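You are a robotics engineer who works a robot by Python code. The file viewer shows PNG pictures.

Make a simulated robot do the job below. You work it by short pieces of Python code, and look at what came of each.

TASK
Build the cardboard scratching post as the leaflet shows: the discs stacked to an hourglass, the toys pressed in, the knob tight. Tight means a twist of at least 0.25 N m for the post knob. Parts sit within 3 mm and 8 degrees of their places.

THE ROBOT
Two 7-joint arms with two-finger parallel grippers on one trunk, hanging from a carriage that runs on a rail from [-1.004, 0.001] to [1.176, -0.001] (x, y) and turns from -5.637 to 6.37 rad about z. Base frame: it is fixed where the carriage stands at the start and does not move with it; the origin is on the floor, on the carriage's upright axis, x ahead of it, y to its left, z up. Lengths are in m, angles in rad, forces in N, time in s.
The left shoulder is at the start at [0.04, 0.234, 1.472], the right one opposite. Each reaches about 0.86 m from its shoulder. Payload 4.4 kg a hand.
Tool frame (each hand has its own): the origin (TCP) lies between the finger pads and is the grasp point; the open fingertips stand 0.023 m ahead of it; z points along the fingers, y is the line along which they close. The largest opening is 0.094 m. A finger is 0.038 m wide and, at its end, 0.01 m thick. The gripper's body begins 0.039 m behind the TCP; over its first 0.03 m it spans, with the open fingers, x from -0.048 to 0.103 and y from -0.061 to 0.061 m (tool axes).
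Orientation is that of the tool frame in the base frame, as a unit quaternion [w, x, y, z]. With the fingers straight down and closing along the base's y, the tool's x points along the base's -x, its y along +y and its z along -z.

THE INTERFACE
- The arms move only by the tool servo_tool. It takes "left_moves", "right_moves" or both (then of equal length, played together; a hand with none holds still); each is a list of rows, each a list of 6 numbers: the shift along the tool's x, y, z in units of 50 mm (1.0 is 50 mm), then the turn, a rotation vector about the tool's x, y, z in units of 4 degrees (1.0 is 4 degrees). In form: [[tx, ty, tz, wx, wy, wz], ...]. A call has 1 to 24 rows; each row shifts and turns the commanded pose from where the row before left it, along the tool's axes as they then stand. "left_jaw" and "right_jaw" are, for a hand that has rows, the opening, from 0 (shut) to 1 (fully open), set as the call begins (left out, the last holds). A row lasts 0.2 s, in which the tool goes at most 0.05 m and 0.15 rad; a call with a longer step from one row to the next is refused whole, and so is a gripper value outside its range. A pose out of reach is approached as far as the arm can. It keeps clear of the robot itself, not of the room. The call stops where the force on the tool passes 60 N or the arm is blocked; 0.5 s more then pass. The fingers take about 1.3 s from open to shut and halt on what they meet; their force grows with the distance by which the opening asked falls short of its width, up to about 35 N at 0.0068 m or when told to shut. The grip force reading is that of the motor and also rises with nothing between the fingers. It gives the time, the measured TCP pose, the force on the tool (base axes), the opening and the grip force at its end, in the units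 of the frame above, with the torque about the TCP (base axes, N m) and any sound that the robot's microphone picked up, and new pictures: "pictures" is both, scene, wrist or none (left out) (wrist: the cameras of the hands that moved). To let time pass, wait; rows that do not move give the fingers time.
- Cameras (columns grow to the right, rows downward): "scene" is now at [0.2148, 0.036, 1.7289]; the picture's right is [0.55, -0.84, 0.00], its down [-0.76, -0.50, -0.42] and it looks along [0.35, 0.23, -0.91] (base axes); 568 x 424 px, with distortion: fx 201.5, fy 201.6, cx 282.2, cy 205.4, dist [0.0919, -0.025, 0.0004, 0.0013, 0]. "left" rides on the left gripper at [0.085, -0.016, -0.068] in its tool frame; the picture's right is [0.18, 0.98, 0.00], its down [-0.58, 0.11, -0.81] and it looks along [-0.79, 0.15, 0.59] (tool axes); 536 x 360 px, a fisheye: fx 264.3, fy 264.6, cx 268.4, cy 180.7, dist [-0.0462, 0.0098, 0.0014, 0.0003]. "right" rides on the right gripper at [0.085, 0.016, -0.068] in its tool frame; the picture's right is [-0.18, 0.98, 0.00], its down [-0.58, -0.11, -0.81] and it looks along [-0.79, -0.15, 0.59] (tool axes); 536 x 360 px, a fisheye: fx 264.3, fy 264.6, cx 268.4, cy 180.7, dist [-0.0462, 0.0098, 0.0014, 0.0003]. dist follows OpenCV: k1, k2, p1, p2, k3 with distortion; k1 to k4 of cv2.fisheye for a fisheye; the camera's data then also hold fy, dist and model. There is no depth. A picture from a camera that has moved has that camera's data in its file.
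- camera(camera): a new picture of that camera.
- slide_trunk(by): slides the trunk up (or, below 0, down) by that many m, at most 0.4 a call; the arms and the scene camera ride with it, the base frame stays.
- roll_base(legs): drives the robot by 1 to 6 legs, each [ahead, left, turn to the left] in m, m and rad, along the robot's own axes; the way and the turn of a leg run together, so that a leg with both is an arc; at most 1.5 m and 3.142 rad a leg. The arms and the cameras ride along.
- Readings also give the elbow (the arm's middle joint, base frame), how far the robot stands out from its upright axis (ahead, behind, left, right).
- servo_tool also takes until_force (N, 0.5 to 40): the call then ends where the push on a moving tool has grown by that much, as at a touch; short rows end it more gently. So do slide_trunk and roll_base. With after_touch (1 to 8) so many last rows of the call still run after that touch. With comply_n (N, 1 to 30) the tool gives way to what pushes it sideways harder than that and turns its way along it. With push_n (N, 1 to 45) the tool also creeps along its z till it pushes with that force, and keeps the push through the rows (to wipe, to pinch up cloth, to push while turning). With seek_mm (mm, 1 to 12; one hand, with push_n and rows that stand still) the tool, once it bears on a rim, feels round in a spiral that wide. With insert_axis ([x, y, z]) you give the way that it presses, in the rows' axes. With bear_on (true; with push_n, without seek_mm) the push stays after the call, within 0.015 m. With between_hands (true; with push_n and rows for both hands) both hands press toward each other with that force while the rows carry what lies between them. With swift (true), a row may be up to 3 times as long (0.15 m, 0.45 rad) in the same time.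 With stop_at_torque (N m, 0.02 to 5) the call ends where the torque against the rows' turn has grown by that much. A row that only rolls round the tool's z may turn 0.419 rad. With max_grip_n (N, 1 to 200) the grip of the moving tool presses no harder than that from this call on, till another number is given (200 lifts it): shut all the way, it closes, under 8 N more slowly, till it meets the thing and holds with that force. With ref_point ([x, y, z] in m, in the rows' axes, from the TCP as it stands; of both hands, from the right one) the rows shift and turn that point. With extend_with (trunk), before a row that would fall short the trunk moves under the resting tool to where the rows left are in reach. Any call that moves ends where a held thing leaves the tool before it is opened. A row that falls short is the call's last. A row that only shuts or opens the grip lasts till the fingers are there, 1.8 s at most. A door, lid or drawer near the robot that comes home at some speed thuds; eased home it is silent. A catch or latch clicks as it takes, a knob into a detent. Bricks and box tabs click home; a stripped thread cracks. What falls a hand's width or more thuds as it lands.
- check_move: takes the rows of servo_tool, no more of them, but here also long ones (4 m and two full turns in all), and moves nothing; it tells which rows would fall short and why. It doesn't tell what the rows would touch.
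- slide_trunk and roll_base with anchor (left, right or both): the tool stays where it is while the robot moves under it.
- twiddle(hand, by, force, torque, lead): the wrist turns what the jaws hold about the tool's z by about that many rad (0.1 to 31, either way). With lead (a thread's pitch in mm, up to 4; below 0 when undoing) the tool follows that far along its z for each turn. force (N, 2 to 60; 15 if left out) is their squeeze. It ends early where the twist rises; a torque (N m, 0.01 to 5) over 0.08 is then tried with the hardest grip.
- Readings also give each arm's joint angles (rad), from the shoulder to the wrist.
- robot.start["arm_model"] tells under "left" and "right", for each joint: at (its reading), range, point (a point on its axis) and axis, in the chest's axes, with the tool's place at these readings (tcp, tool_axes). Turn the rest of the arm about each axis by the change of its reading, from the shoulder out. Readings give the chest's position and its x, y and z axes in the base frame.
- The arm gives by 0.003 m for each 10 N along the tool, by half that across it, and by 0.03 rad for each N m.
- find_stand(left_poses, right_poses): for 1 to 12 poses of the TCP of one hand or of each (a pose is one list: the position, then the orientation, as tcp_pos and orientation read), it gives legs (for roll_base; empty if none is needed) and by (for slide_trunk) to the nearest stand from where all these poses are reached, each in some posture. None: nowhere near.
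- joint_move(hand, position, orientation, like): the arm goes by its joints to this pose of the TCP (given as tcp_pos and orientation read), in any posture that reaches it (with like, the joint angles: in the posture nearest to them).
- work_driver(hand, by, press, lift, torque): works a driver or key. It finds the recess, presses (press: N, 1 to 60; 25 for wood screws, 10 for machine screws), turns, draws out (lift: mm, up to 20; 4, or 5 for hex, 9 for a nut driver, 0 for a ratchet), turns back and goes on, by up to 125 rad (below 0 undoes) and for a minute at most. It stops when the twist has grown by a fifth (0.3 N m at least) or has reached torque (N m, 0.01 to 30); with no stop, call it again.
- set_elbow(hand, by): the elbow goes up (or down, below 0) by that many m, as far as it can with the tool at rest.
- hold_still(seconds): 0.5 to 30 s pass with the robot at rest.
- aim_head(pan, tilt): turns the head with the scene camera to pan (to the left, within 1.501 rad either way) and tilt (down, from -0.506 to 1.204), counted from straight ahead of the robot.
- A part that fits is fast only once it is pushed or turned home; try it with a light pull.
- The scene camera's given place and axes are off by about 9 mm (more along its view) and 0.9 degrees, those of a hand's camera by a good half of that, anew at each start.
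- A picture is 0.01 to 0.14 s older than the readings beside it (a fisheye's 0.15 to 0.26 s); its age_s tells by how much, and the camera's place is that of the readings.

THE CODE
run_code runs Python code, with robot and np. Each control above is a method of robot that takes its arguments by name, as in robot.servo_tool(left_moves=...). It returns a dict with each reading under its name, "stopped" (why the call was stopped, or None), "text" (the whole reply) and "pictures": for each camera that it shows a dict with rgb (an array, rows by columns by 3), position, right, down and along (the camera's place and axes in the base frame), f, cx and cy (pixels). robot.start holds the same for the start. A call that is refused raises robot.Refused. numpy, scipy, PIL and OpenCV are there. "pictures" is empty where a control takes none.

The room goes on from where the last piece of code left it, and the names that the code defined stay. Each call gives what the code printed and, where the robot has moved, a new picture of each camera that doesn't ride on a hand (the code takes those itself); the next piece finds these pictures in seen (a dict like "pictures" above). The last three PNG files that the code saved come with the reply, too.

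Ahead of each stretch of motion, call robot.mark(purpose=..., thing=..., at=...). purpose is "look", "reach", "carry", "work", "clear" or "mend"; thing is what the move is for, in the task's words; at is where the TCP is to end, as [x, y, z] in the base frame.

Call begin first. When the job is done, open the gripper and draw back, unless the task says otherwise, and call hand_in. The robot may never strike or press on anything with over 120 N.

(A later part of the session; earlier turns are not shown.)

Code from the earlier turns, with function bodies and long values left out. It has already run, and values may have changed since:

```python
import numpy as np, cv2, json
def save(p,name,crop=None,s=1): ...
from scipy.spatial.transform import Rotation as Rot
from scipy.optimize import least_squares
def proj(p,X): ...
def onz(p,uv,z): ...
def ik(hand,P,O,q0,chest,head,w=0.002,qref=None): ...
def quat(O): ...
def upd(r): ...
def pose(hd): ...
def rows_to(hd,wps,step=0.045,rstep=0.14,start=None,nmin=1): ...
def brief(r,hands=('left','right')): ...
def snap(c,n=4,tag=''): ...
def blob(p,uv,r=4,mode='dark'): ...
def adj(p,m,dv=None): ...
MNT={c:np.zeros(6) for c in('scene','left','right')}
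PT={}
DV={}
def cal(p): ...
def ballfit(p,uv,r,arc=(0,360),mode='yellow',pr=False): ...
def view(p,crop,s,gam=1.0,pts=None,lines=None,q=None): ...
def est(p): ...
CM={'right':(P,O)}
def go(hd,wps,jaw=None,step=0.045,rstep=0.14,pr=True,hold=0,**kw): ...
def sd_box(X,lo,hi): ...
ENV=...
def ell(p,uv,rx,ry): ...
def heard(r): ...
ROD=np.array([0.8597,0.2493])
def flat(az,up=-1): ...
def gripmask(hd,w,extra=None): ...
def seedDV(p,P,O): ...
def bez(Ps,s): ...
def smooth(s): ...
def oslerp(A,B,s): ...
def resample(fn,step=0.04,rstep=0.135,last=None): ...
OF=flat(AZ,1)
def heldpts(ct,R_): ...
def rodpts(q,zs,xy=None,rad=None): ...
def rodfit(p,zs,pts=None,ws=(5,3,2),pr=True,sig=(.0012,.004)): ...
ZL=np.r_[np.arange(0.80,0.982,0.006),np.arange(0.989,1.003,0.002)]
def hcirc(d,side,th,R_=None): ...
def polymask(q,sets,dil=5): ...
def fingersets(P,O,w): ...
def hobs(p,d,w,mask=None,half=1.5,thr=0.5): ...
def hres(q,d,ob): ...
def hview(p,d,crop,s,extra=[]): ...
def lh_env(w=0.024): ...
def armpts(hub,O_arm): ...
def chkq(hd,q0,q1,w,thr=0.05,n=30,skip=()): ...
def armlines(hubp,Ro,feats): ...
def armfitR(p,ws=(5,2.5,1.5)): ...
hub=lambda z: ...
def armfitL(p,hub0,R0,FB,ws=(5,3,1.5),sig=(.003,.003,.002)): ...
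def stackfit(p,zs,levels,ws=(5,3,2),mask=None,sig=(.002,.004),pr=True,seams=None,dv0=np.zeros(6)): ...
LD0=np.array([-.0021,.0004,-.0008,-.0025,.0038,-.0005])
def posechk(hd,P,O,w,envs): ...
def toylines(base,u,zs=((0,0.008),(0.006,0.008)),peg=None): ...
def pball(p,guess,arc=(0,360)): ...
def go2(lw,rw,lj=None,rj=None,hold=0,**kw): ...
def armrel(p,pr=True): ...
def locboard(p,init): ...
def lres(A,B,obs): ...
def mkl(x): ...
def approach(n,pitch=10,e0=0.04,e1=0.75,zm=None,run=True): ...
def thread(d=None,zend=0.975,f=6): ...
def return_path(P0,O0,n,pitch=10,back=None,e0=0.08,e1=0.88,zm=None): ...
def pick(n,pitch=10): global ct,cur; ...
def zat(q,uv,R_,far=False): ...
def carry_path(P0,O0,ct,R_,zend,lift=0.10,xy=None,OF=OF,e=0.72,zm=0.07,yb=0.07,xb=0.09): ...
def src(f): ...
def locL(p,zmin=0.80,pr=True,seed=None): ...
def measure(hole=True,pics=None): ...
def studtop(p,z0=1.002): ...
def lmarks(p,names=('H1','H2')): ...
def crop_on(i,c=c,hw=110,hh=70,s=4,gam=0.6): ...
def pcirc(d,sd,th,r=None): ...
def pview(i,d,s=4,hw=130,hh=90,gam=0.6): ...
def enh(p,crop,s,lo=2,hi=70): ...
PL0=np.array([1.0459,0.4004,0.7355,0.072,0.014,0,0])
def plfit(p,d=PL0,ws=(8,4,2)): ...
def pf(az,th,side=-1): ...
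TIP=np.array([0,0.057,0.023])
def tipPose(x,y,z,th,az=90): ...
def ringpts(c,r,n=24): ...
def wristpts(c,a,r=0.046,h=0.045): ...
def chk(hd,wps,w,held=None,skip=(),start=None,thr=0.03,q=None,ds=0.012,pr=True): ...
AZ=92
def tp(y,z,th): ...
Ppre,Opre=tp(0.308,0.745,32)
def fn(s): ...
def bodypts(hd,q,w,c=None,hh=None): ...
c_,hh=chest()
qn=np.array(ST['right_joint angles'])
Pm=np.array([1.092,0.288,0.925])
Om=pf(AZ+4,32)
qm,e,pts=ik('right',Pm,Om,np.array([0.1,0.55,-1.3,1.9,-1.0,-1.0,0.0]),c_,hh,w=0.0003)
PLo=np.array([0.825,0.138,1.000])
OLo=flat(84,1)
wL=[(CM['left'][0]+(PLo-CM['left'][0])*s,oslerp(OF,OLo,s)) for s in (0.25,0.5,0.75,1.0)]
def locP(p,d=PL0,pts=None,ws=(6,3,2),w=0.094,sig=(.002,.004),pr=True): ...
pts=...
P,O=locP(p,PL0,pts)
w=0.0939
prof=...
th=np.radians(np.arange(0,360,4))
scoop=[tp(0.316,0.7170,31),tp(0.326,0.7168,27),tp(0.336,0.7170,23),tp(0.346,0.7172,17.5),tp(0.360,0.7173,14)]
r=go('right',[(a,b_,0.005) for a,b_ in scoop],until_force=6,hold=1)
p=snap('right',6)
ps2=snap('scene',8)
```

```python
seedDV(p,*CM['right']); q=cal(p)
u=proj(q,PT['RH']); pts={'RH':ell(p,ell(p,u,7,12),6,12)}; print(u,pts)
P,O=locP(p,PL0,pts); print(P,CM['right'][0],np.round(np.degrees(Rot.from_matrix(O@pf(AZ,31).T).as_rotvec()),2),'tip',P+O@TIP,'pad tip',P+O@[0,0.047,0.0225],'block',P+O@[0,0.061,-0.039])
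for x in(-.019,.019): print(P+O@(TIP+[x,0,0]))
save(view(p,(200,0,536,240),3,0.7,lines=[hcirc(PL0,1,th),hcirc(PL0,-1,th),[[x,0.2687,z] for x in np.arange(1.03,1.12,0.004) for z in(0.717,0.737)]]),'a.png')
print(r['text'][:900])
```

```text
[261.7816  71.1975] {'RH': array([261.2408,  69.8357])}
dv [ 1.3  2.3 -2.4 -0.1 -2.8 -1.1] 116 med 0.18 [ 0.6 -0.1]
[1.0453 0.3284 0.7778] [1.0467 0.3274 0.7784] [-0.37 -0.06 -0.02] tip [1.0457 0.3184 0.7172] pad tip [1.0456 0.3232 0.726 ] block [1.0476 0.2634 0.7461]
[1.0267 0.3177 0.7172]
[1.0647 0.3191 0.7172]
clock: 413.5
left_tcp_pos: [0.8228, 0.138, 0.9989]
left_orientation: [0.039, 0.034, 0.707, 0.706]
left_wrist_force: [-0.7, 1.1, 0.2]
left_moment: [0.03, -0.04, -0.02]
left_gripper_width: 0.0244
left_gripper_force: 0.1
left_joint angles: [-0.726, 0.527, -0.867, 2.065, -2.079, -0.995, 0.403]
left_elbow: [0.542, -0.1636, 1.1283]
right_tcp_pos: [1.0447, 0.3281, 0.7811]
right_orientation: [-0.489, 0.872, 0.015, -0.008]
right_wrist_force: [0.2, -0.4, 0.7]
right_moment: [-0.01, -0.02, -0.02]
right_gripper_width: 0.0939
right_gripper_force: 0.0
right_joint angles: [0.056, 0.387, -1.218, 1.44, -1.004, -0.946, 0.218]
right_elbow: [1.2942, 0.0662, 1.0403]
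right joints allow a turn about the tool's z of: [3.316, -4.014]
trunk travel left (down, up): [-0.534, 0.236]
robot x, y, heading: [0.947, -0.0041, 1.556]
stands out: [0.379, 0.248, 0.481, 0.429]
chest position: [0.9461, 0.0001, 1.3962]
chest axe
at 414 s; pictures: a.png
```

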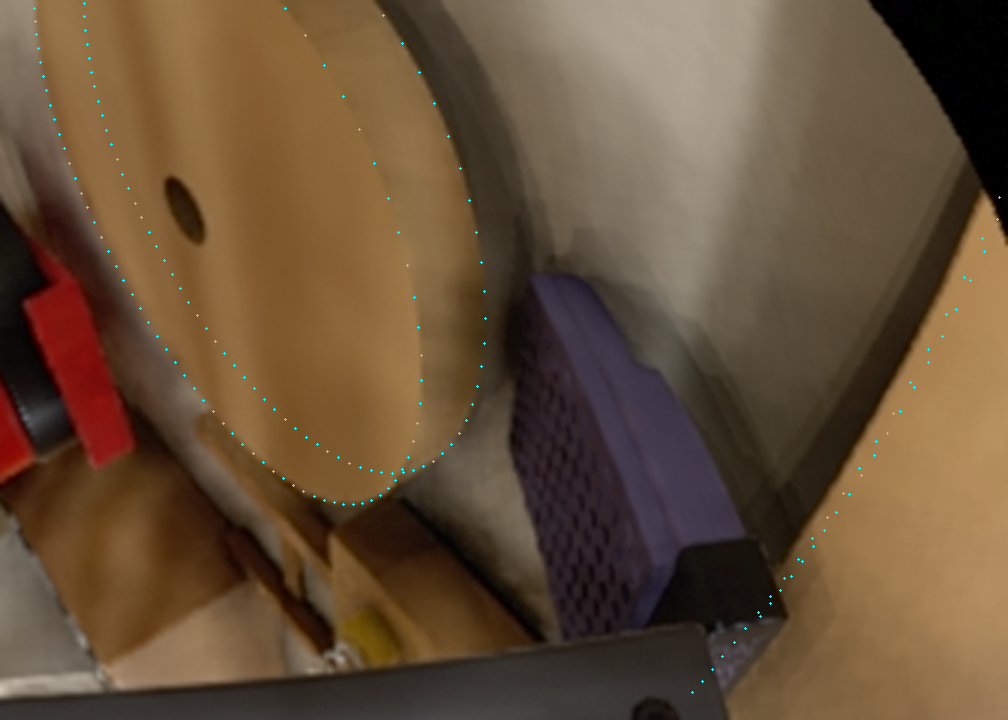

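```python
CM['right']=(P,O)
scoop=[tp(0.3215,0.7180,29.5),tp(0.326,0.7180,27),tp(0.336,0.7180,23),tp(0.346,0.7181,17.5),tp(0.360,0.7183,14.5)]
chk('right',scoop,0.094,ds=0.002,skip=('round',))
robot.mark(purpose='reach',thing='top plate',at=list(map(float,scoop[-1][0])))
r=go('right',[(a,b_,0.005) for a,b_ in scoop],until_force=9,hold=1); print(heard(r))
p=snap('right',6); seedDV(p,*CM['right']); save(view(p,(200,0,536,240),3,0.7,lines=[hcirc(PL0,1,th),hcirc(PL0,-1,th)]),'a.png')
ps2=snap('scene',8); save(view(ps2,(270,200,380,310),8,0.7,lines=[hcirc(PL0,1,th[::3])]),'b.png')
```

```text
5 wps; margin 0.72 (J2) minJ2 0.32 min|J6| 0.95 q [ 0.1   0.32 -1.27  1.21 -1.4  -1.04  0.58] elb [1.27 0.08 1.03] {'table': '0.0002 finger @0', 'board': '0.0049 finger @2', 'pink': '0.0265 wrist @0', 'garm': '0.0193 wrist @2', 'knob': '0.0283 cam @3'}
t 415.7 stopped None
right [1.0455, 0.3507, 0.7823] [-0.614, 0.789, 0.015, -0.012] F [-0.1, -0.8, -0.8] M [-0.01, -0.02, -0.02] w 0.0939 0.1 q [0.098, 0.321, -1.262, 1.222, -1.408, -1.033, 0.574] elb [1.2723, 0.0824, 1.0363]
  est [1.0463 0.352  0.7792]
[]
at 416 s; pictures: scene, a.png, b.png
```

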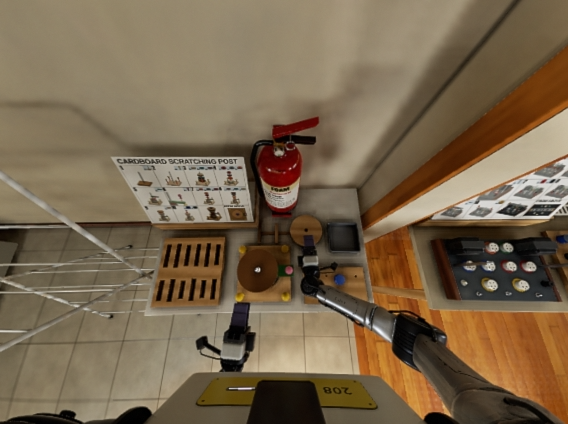

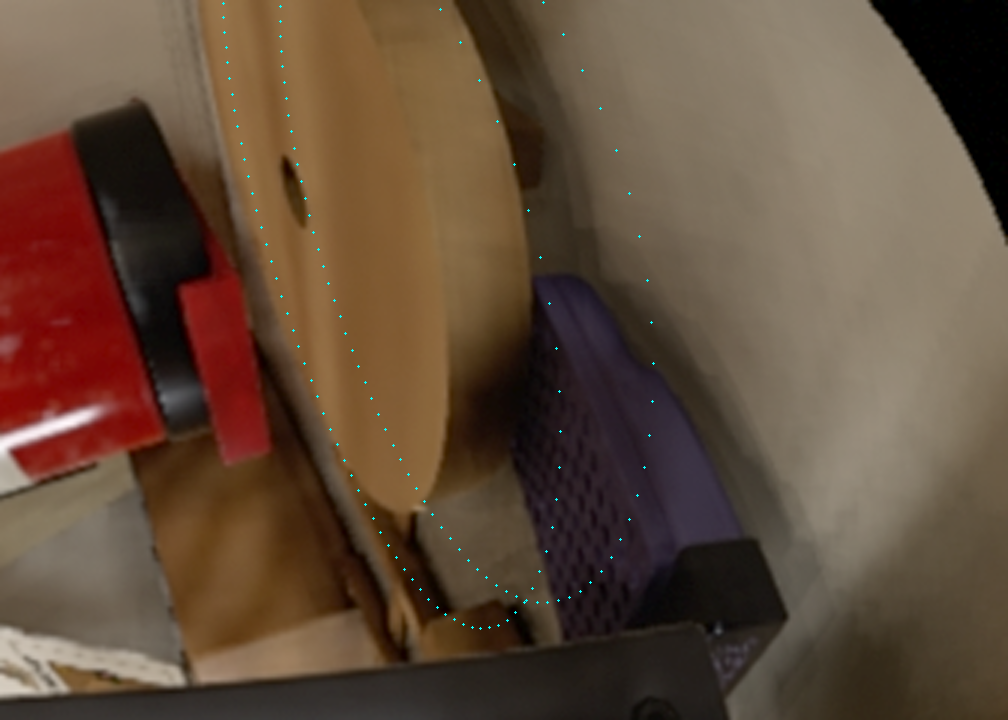

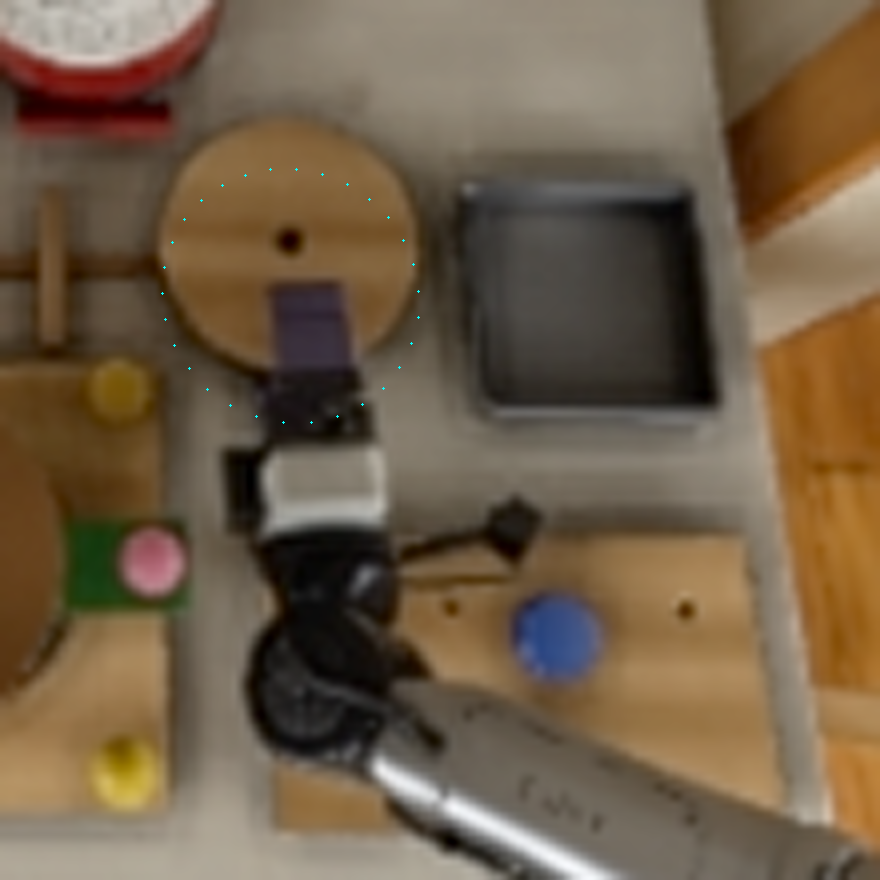

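```python
def platefit(p,d0,ws=(6,3,2),w=0.094,sig=(.004,.004,.002,.0002,.0003,.02,.03),hole=None):
    q=cal(p); m=gripmask(p['cam'],w); d=d0.copy()
    for ww in ws:
        ob=hobs(p,d,ww,None)
        def f(x):
            o=[hres(q,x,ob)/0.7,(x-d0)/np.array(sig)]
            if hole is not None: o.append(np.tile((proj(q,hcirc(x,1,0,1e-9)[0])-hole)/0.3,3))
            return np.concatenate(o)
        s=least_squares(f,d,loss='soft_l1',x_scale=0.001); d=s.x
    print('plate',np.round(d[:5],4),'tilt',np.round(np.degrees(d[5:]),2),len(ob),'med %.2f'%np.median(np.abs(s.fun[:len(ob)]*.7))); return d
q=cal(p); P,O=CM['right']
d=platefit(p,PL0+[0,0.028,0,0,0,0,0],hole=ell(p,np.array([297.6,63.5]),4,12))
lo_=hcirc(d,-1,np.radians(np.arange(360))); k=np.argmin(lo_@O[:,2]); print('edge',lo_[k],'in tool',O.T@(lo_[k]-P))
for u in ((544,127),(540,186),(500,97)):
    uu=np.array([200+(u[0]+.5)/3-.5,(u[1]+.5)/3-.5]); print(onz(q,uu,0.717))
print('foot',proj(q,PT['e1']),proj(q,PT['e2']),proj(q,PT['pBR']))
save(view(p,(240,0,440,220),4.5,0.6,lines=[hcirc(d,1,th),hcirc(d,-1,th),prof@O.T+P]),'a.png')
```

```text
plate [1.0453 0.4295 0.7354 0.072  0.0141] tilt [0.2  0.61] 101 med 0.37
edge [1.0478 0.3575 0.7291] in tool [0.0017 0.0472 0.0178]
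[1.0808 0.3764 0.717 ]
[1.07   0.3763 0.717 ]
[1.0804 0.3891 0.717 ]
foot [275.6426  93.0873] [286.4889 152.3756] [342.2874 209.4507]
at 416 s; pictures: a.png
```

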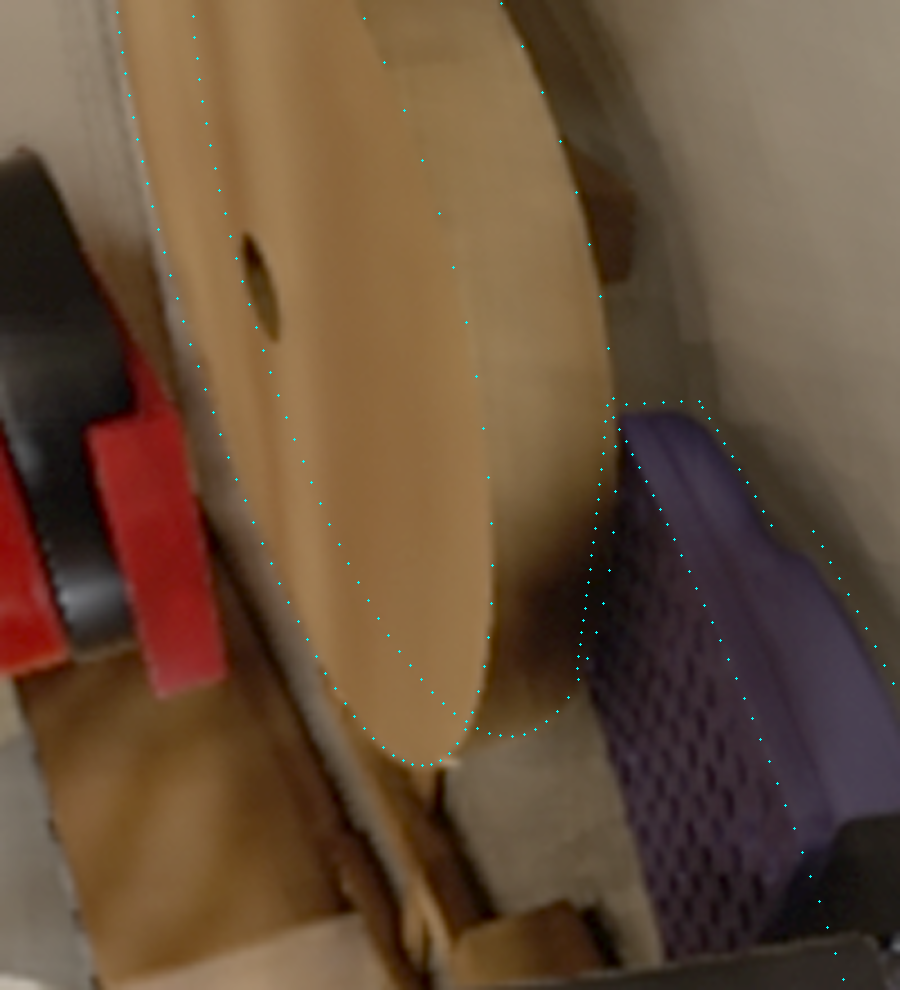

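```python
scoop=[tp(0.372,0.7184,13.5),tp(0.386,0.7184,13.5)]
chk('right',scoop,0.094,ds=0.002,skip=('round',))
robot.mark(purpose='reach',thing='top plate',at=list(map(float,scoop[-1][0])))
r=go('right',[(a,b_,0.005) for a,b_ in scoop],until_force=9,hold=1); print(heard(r))
p=snap('right',6); seedDV(p,*CM['right']); P,O=CM['right']
ps2=snap('scene',8); 
qs=cal(ps2); u=blob(ps2,blob(ps2,proj(qs,[1.045,0.447,0.743]),6),3); c2=onz(qs,u,0.7425); print('scene centre',c2)
save(view(ps2,(270,190,380,300),8,0.7,lines=[hcirc(PL0,1,th[::3])]),'b.png')
save(view(p,(240,0,440,220),4.5,0.6,lines=[prof@O.T+P]),'a.png')
```

```text
2 wps; margin 0.70 (J2) minJ2 0.30 min|J6| 1.01 q [ 0.14  0.3  -1.26  1.16 -1.41 -1.01  0.61] elb [1.26 0.1  1.03] {'table': '0.0008 finger @0', 'board': '0.0073 body @0', 'garm': '0.0156 wrist @1', 'tray': '0.0173 cam @1'}
t 417.4 stopped None
right [1.0456, 0.3763, 0.7824] [-0.62, 0.784, 0.014, -0.012] F [-0.5, 0.3, 0.7] M [0.05, 0.02, 0.0] w 0.0939 0.0 q [0.136, 0.298, -1.253, 1.169, -1.414, -1.009, 0.597] elb [1.2611, 0.0946, 1.0352]
  est [1.0463 0.3769 0.7792]
[]
scene centre [1.0506 0.4123 0.7425]
at 417 s; pictures: scene, b.png, a.png
```

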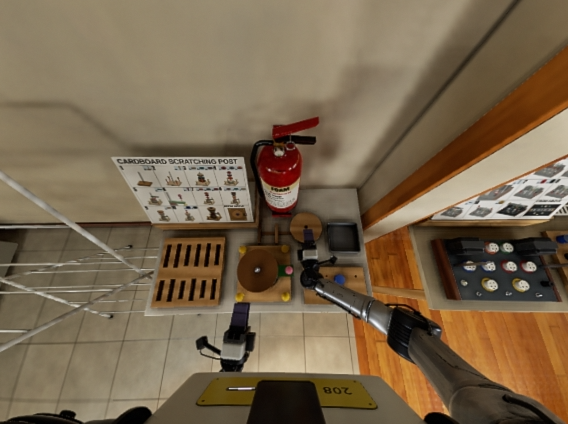

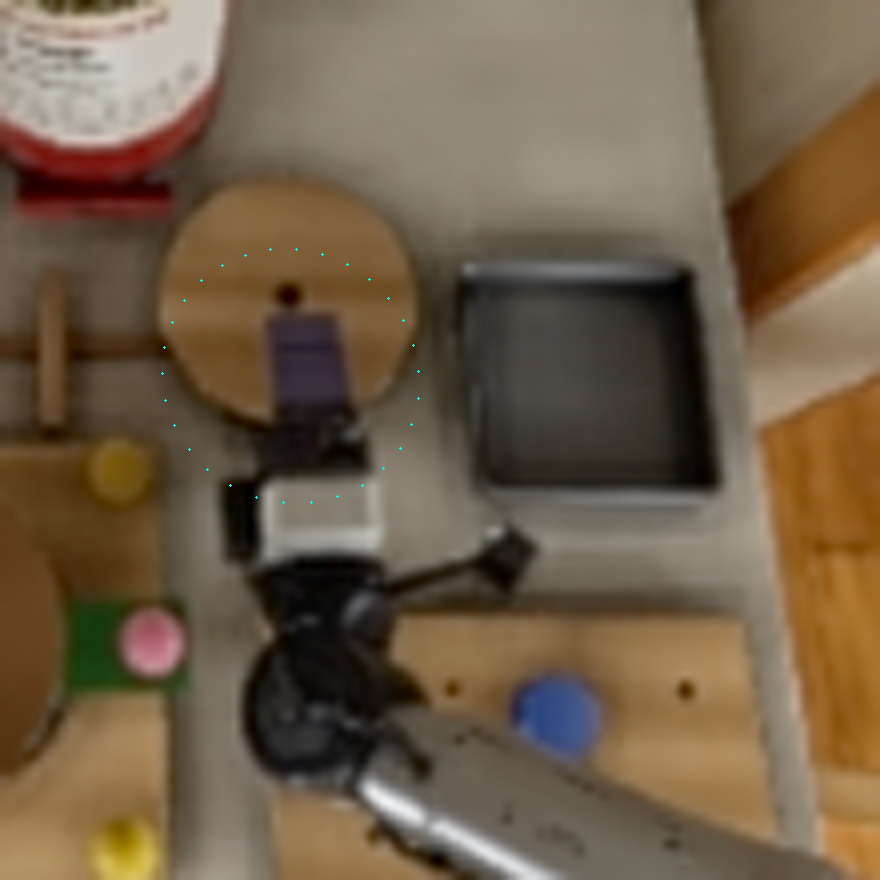

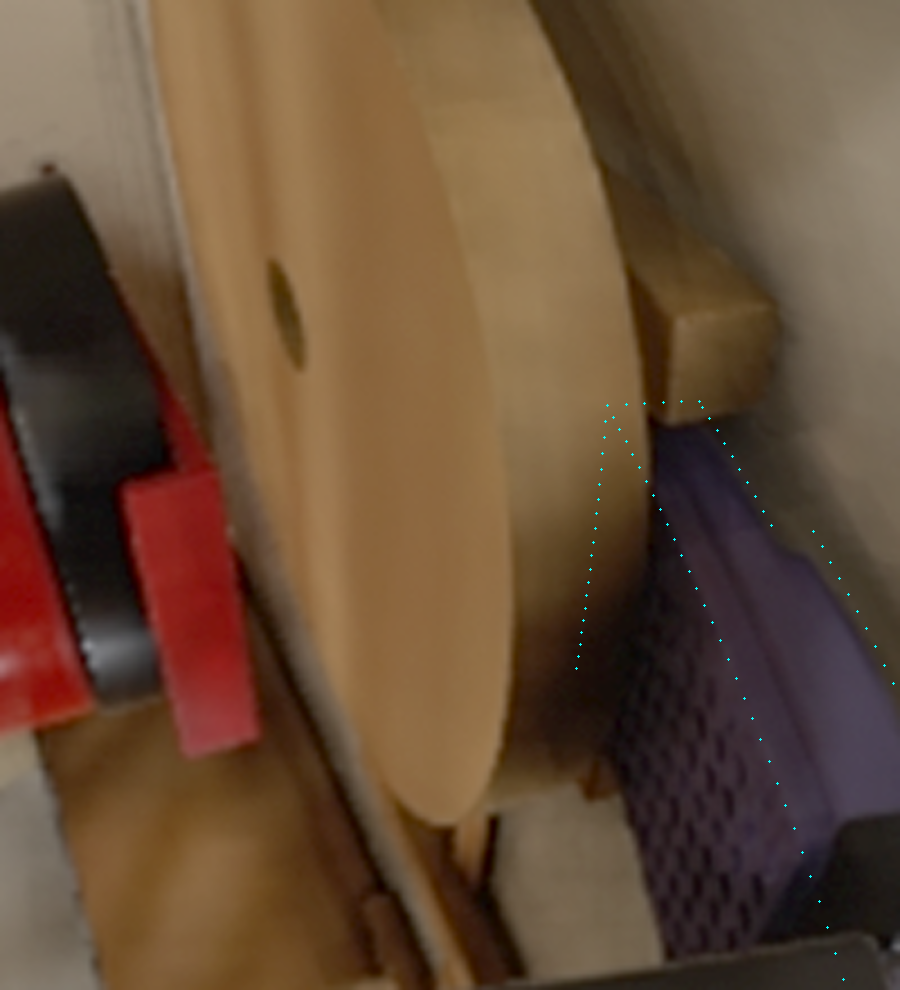

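```python
d=platefit(p,PL0+[0,0.044,0,0,0,0,0.02],hole=ell(p,np.array([303.,69.5]),4,12))
lo_=hcirc(d,-1,np.radians(np.arange(360))); k=np.argmin(lo_@O[:,2]); print('edge',lo_[k],'in tool',O.T@(lo_[k]-P))
save(view(p,(240,0,440,220),4.5,0.6,lines=[hcirc(d,1,th),hcirc(d,-1,th)]),'a.png'); dP=d
```

```text
plate [1.0454 0.446  0.736  0.072  0.0142] tilt [0.21 2.01] 105 med 0.42
edge [1.0479 0.3739 0.7314] in tool [0.0015 0.0472 0.0081]
at 417 s; pictures: a.png
```

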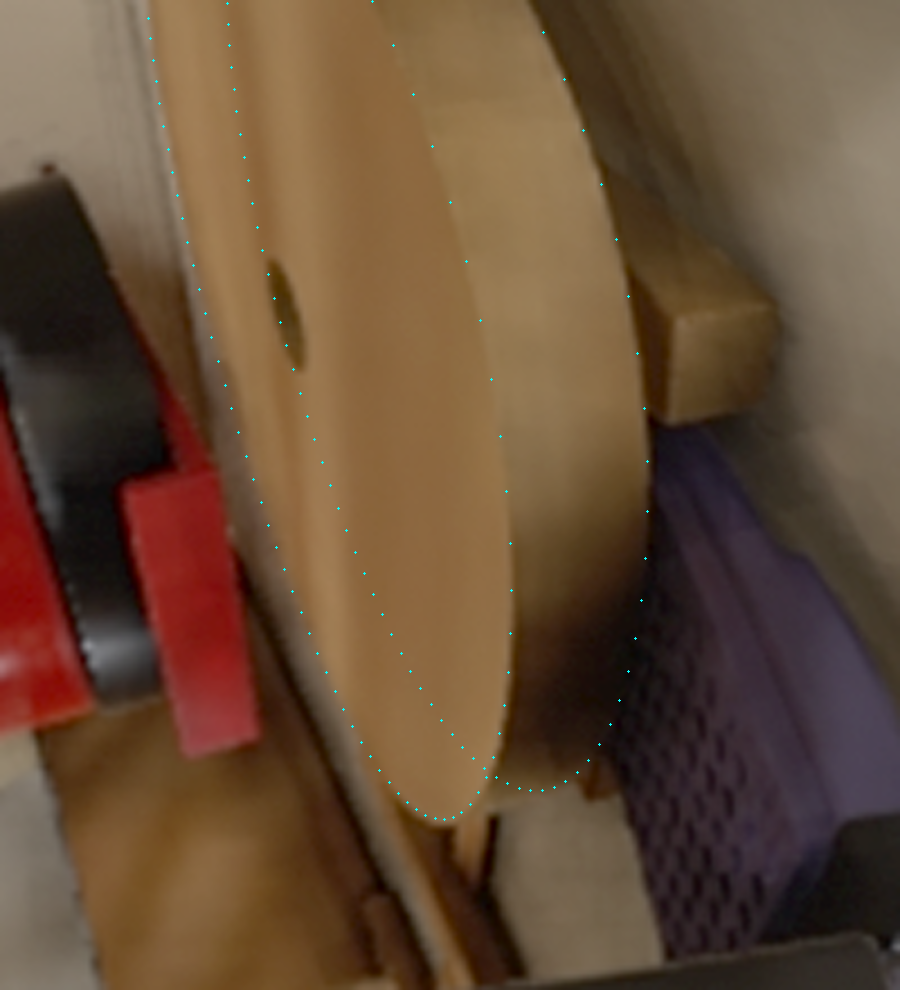

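```python
scoop=[tp(0.3985,0.7184,13.5)]
chk('right',scoop,0.094,ds=0.002,skip=('round',))
robot.mark(purpose='reach',thing='top plate',at=list(map(float,scoop[-1][0])))
r=go('right',[(a,b_,0.005) for a,b_ in scoop],until_force=9,hold=1); print(heard(r))
p=snap('right',4); seedDV(p,*CM['right']); P,O=CM['right']
d=platefit(p,dP+[0,0.001,0.0005,0,0,0,0.03],ws=(5,3,2))
lo_=hcirc(d,-1,np.radians(np.arange(360))); k=np.argmin(lo_@O[:,2]); e=O.T@(lo_[k]-P); print('edge',lo_[k],'in tool',e)
save(view(p,(240,0,440,220),4,0.6,lines=[hcirc(d,1,th),hcirc(d,-1,th)]),'a.png')
if not r['stopped'] and e[2]<0.002:
    r=go('right',[],jaw=0.0,max_grip_n=30); print(heard(r))
    p=snap('right',6); seedDV(p,*CM['right']); save(view(p,(100,0,536,260),2.3,0.7),'b.png')
```

```text
1 wps; margin 0.69 (J2) minJ2 0.29 min|J6| 0.99 q [ 0.16  0.29 -1.25  1.13 -1.41 -0.99  0.61] elb [1.26 0.1  1.03] {'table': '0.0009 finger @0', 'board': '0.0136 body @0', 'tray': '0.0123 cam @0', 'pink': '0.0298 wrist @0', 'garm': '0.0121 wrist @0'}
t 418.6 stopped None
right [1.0453, 0.389, 0.7818] [-0.62, 0.784, 0.014, -0.012] F [-0.4, 0.0, 0.2] M [0.01, -0.03, 0.01] w 0.0939 0.1 q [0.157, 0.288, -1.246, 1.143, -1.408, -0.991, 0.602] elb [1.2601, 0.1062, 1.0338]
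  est [1.0463 0.3894 0.7792]
[]
plate [1.0462 0.4487 0.7363 0.072  0.0143] tilt [0.11 3.63] 103 med 0.14
edge [1.0487 0.3764 0.7337] in tool [ 0.002   0.0473 -0.0021]
t 421.6 stopped None
right [1.0446, 0.3885, 0.7818] [-0.62, 0.784, 0.015, -0.011] F [0.3, -0.1, -0.3] M [-0.1, 0.03, 0.0] w 0.0136 28.8 q [0.155, 0.288, -1.246, 1.145, -1.41, -0.991, 0.604] elb [1.2595, 0.1018, 1.0321]
  est [1.0463 0.3894 0.7792]
[]
at 422 s; pictures: scene, a.png, b.png
```

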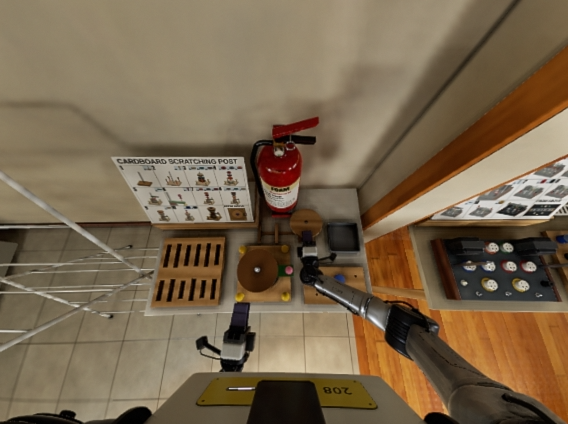

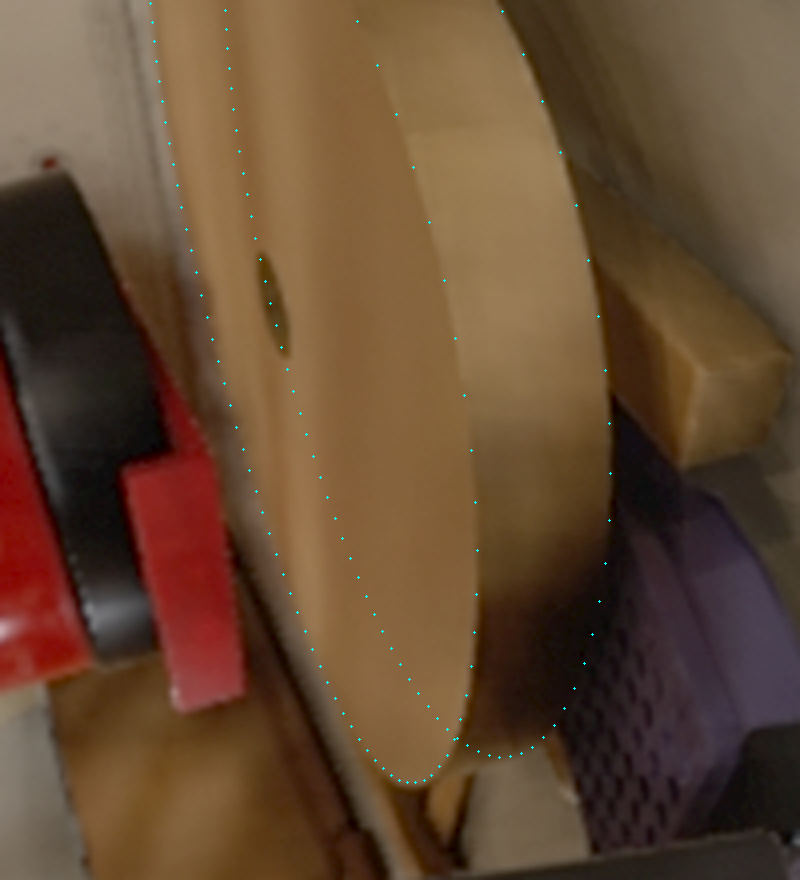

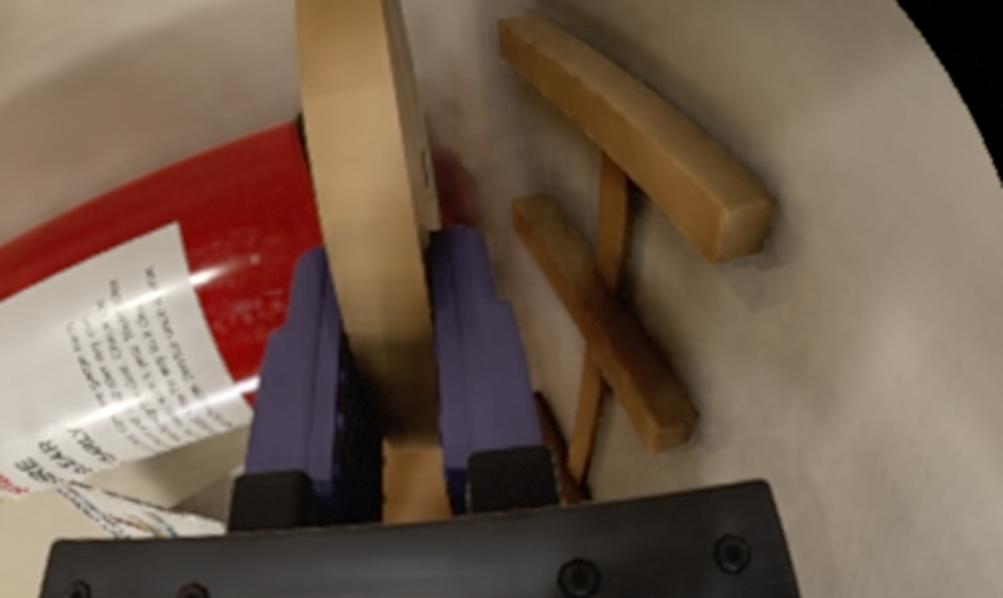

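```python
P,O=CM['right']; pH=p
nrm=-O[:,1]; d0=np.r_[P+O@[0.002,0,0.071],0.072,0.014,nrm[0]/nrm[2],nrm[1]/nrm[2]]
q=cal(p); m=polymask(q,fingersets(P,O,0.016),1); d=d0.copy()
for ww in (5,3,2):
    ob=hobs(p,d,ww,m)
    uu=proj(q,hcirc(d,-1,0,1e-9)[0]); hp=ell(p,np.array([285.,73.]),3,11)
    s=least_squares(lambda x:np.r_[hres(q,x,ob)/0.7,(x-d0)/np.array([.004,.004,.002,.0002,.0003,.01,.02]),np.tile((proj(q,hcirc(x,-1,0,1e-9)[0])-hp)/np.array([.5,1.]),2)],d,loss='soft_l1',x_scale=0.001); d=s.x
print(d,len(ob),np.median(np.abs(s.fun[:len(ob)]*.7)),hp,s.fun[-2:]); a=np.r_[d[5:],1]; a/=np.linalg.norm(a); print('ct',O.T@(d[:3]-P),'normal in tool',O.T@a)
ctP=O.T@(d[:3]-P)
save(view(p,(200,0,340,220),4.5,0.7,lines=[hcirc(d,1,th),hcirc(d,-1,th),hcirc(d,-1,th[::5],0.0085)]),'a.png')
ps2=snap('scene',8); qs=cal(ps2); save(view(ps2,(270,190,380,300),8,0.7,lines=[hcirc(d,1,th[::3])]),'b.png')
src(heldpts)
```

```text
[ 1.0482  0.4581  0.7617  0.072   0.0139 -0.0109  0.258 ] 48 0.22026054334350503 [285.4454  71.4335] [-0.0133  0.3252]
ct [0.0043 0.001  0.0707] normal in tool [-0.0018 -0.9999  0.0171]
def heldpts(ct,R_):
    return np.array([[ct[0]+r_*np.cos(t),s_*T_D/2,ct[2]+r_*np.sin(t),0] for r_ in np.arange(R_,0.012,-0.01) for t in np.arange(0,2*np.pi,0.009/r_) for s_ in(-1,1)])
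at 422 s; pictures: a.png, b.png
```

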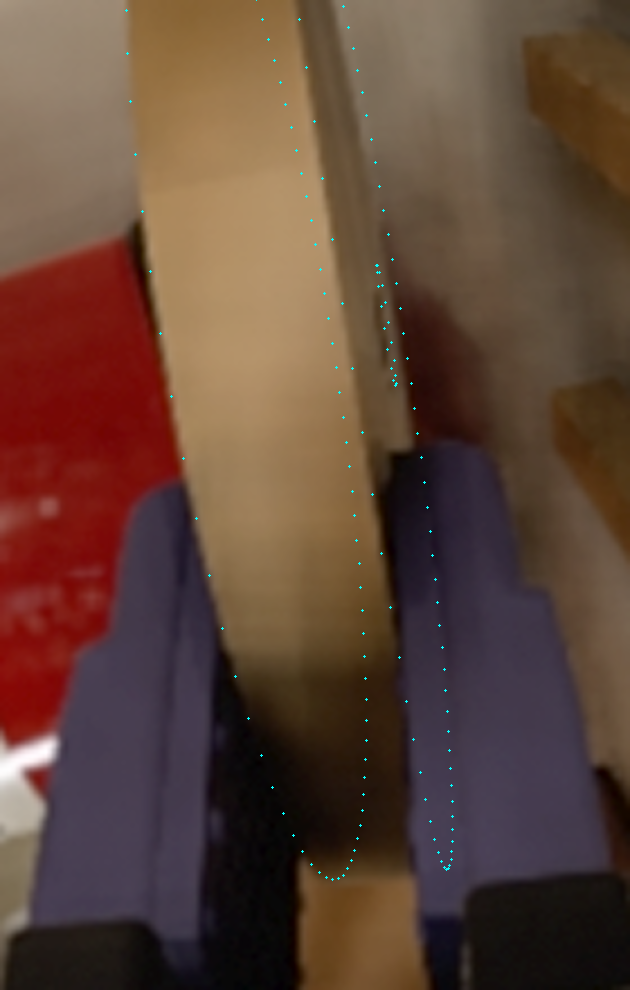

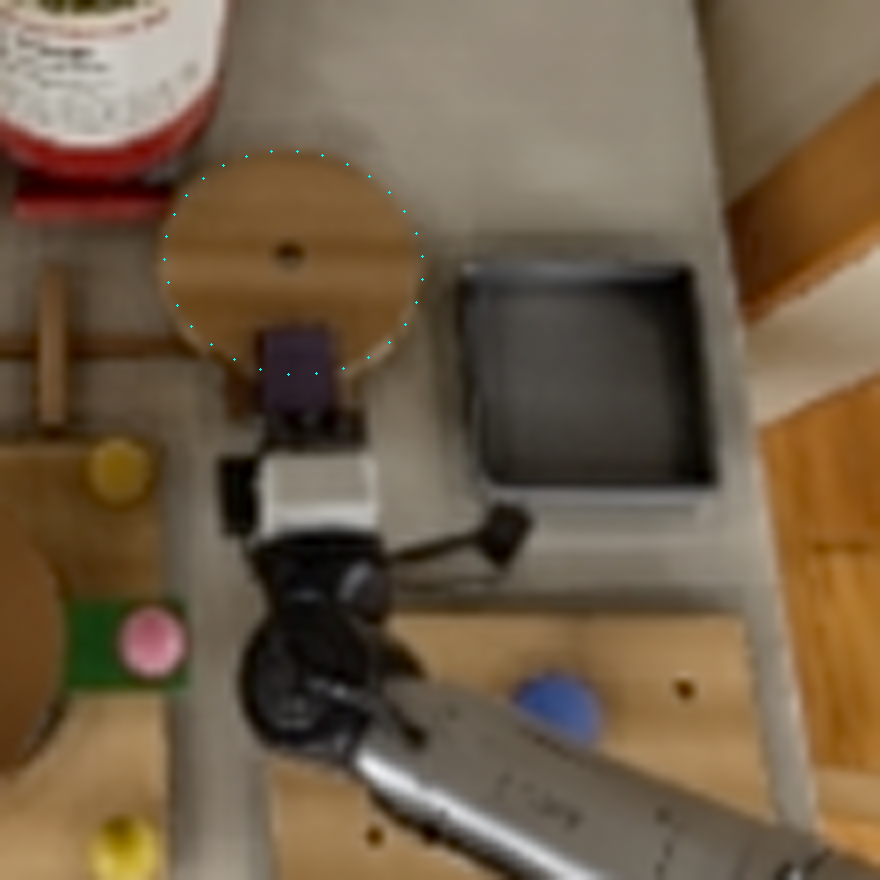

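```python
ENV.pop('round',None); ENV['stand']=lambda X:sd_box(X,(0.826,0.373,0.717),(1.082,0.466,0.729))
ctP=np.array([0.003,0.001,0.0707]); OP=pf(128,-0.7)
P0,O0=CM['right']; C0=P0+O0@ctP; CE=np.r_[ROD,1.0215]
ctrl=[C0,C0+[0.025,-0.025,0.06],np.r_[1.085,0.39,0.93],np.r_[1.03,0.32,1.09],np.r_[0.90,0.265,1.065],CE+[0,0,0.02],CE]
def fn(s):
    u=np.clip(s/0.8,0,1); O=oslerp(O0,OP,0.5*smooth(u)+0.5*u); return bez(ctrl,s)-O@ctP,O
wC=[(P0+[0.004,-0.004,0.010],O0)]+resample(fn,0.032,0.12)
held=heldpts(ctP,0.072); held[:,1]*=14/18
qe=chk('right',wC,0.014,held,thr=0.04,skip=('table','stand'))
rows=rows_to('right',wC,0.049,0.149,start=CM['right']); print(len(rows),robot.check_move(right_moves=rows)['text'][:200])
Pe,Oe=wC[-1]; chk('right',[(Pe+[0,0,-0.036],Oe),(Pe+[0,0,-0.036]-Oe[:,2]*0.04,Oe)],0.016,start=(Pe,Oe),q=qe,thr=0.05)
print(np.round([w_[0]+w_[1]@ctP for w_ in wC],3))
```

```text
15 wps; margin 0.29 (J4) minJ2 0.29 min|J6| 0.83 q [ 0.01  0.48 -1.51  2.05 -1.54 -0.84  0.01] elb [1.33 0.04 1.05] {'board': '0.0226 wrist @0', 'tray': '0.0171 cam @0', 'pink': '0.0275 wrist @0', 'ext': '0.0047 held @0', 'toyBR': '0.0386 body @0', 'garm': '0.0103 wrist @0', 'rod': '0.0186 held @14', 'lhand': '0.0198 held @14', 'stack': '0.0341 finger @14'}
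15 every row is in reach
2 wps; margin 0.46 (J4) minJ2 0.46 min|J6| 0.84 q [-0.02  0.53 -1.57  1.97 -1.71 -0.9   0.18] elb [1.34 0.03 1.06] {'rod': '0.0396 finger @0', 'stack': '0.0006 finger @1', 'lhand': '0.0418 body @1'}
[[1.051 0.454 0.772]
 [1.056 0.446 0.79 ]
 [1.061 0.434 0.819]
 [1.062 0.421 0.849]
 [1.06  0.408 0.879]
 [1.055 0.393 0.908]
 [1.046 0.378 0.937]
 [1.033 0.362 0.965]
 [1.017 0.344 0.99 ]
 [0.996 0.327 1.013]
 [0.97  0.308 1.031]
 [0.941 0.29  1.043]
 [0.91  0.273 1.047]
 [0.88  0.258 1.042]
 [0.86  0.249 1.022]]
at 422 s; pictures: scene
```

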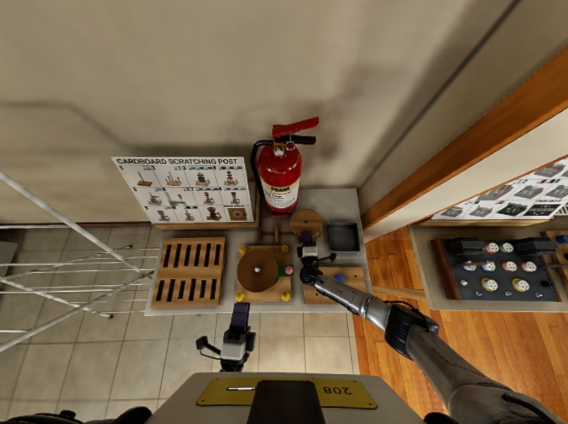

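```python
robot.mark(purpose='carry',thing='top plate',at=list(map(float,wC[-1][0])))
r=go('right',wC,step=0.049,rstep=0.149,hold=2); print(heard(r))
pL=snap('left',6); pR=snap('right',6)
P,O=CM['right']; nrm=O@np.array([0,-1,0.0171]); d0=np.r_[P+O@ctP,0.072,0.014,nrm[0]/nrm[2],nrm[1]/nrm[2]]
DV[pL['id']]=LD0.copy(); seedDV(pR,P,O)
save(hview(pL,d0,(0,0,400,240),2.5,[rodpts(cal(pL),ZL[-14:])]),'a.png'); save(hview(pR,d0,(136,0,536,240),2.5,[rodpts(cal(pR),ZL[-14:])]),'b.png')
```

```text
t 425.1 stopped None
right [0.9027, 0.189, 1.0239] [0.672, -0.665, -0.228, 0.232] F [0.7, -0.5, -1.6] M [-0.09, -0.06, 0.01] w 0.0136 28.3 q [0.012, 0.476, -1.517, 2.058, -1.539, -0.848, -0.003] elb [1.3286, 0.0397, 1.0509]
  est [0.9009 0.1917 1.0216]
[]
at 425 s; pictures: scene, a.png, b.png
```

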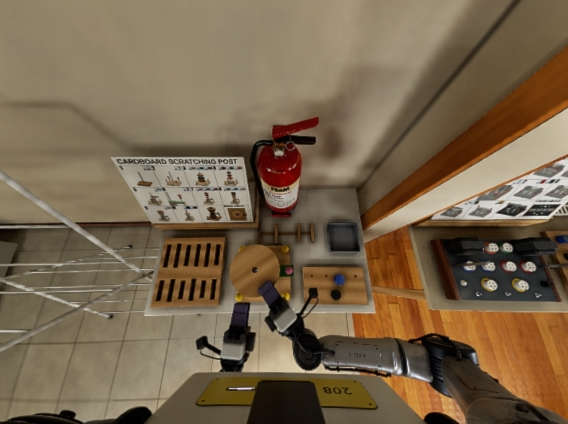

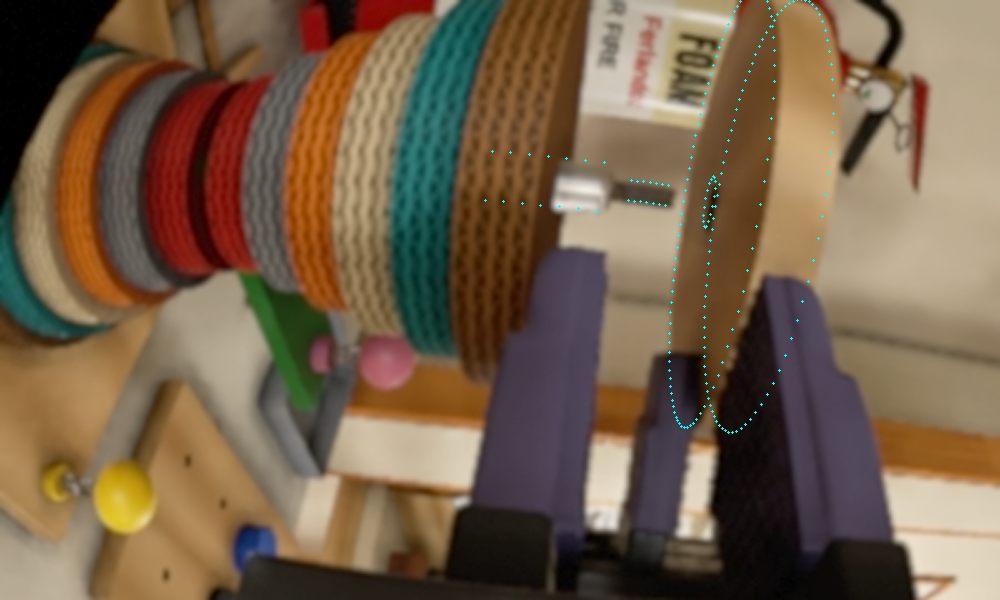

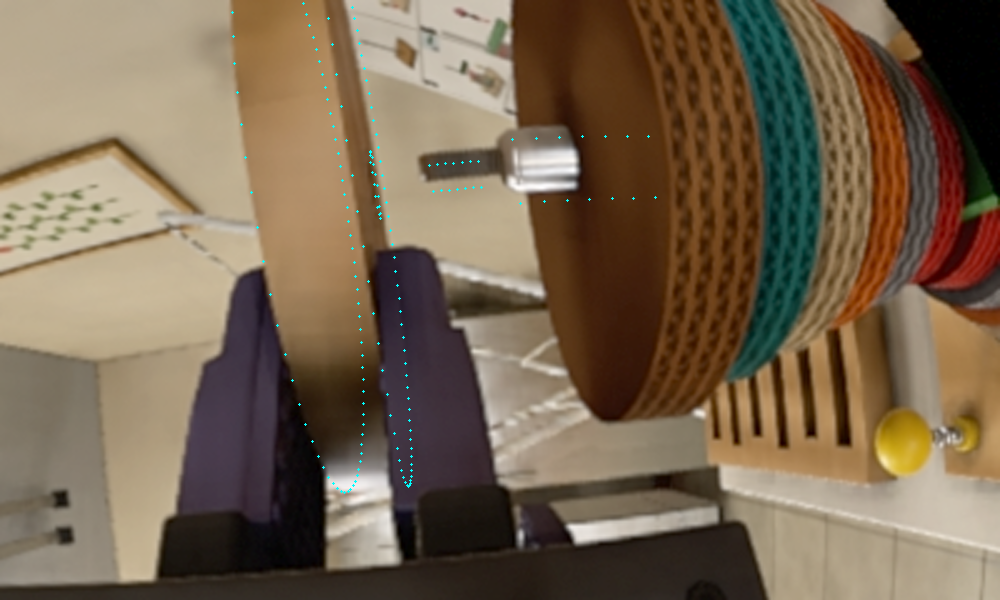

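```python
ZS=np.r_[np.arange(0.971,0.9815,0.0015),np.arange(0.989,1.002,0.0015)]
def locRod(p,balls=(),holes=(),ws=(6,3,2),zs=ZS,top=True):
    for w in ws:
        q=cal(p); pts={}
        for k in balls:
            u=proj(q,PT[k]); pts[k]=ballfit(p,u,0.015/np.linalg.norm(PT[k]-q['position'])*264)[0]
        for k in holes:
            u=proj(q,PT[k]); pts[k]=blob(p,blob(p,u,5),3)
        if top and w<ws[0]: pts['STOP']=studtop(p,1.0043)[0]
        s=rodfit(p,zs,pts,ws=(w,w),pr=(w==ws[-1]),sig=(.002,.004))
    return est(p)
PLe,OLe=locRod(pL,('TFR',),('H1','H2')); print(PLe,pose('left')[0])
PRe,ORe=locRod(pR,('TFL',)); print(PRe,CM['right'][0],np.degrees(Rot.from_matrix(ORe@OP.T).as_rotvec()))
nrm=ORe@np.array([0,-1,0.0171]); d0=np.r_[PRe+ORe@ctP,0.072,0.014,nrm[0]/nrm[2],nrm[1]/nrm[2]]; print((d0[:2]-ROD)*1000,d0[2])
BR2=np.r_[ROD,0.9577,0.065,0.018,0,0]
save(hview(pL,d0,(180,0,350,180),5,[rodpts(cal(pL),ZS),hcirc(BR2,1,th)]),'a.png'); save(hview(pR,d0,(220,0,420,200),5,[rodpts(cal(pR),ZS),hcirc(BR2,1,th)]),'b.png')
save(np.hstack([enh(pL,(270,60,300,100),14,2,90),enh(pR,(270,55,300,95),14,2,70)]),'c.png')
```

```text
rodfit dv [-3.   0.6 -0.  -0.8  4.5 -0.2  7.3  3.2] 33 med 0.08 [ 0.1 -0.1 -0.2  0.2 -0.1 -0.   0.   0. ]
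[0.8205 0.1355 0.9976] [0.8246 0.1376 0.9988]
rodfit dv [-1.3 -1.  -0.   3.1 -0.6 -0.   8.   3.4] 34 med 0.11 [ 0.  -0.1 -0.   0. ]
[0.8992 0.1892 1.0226] [0.9009 0.1917 1.0216] [-0.0182  0.0238 -0.1251]
[-1.5571 -2.4464] 1.0224935321254993
at 425 s; pictures: a.png, b.png, c.png
```

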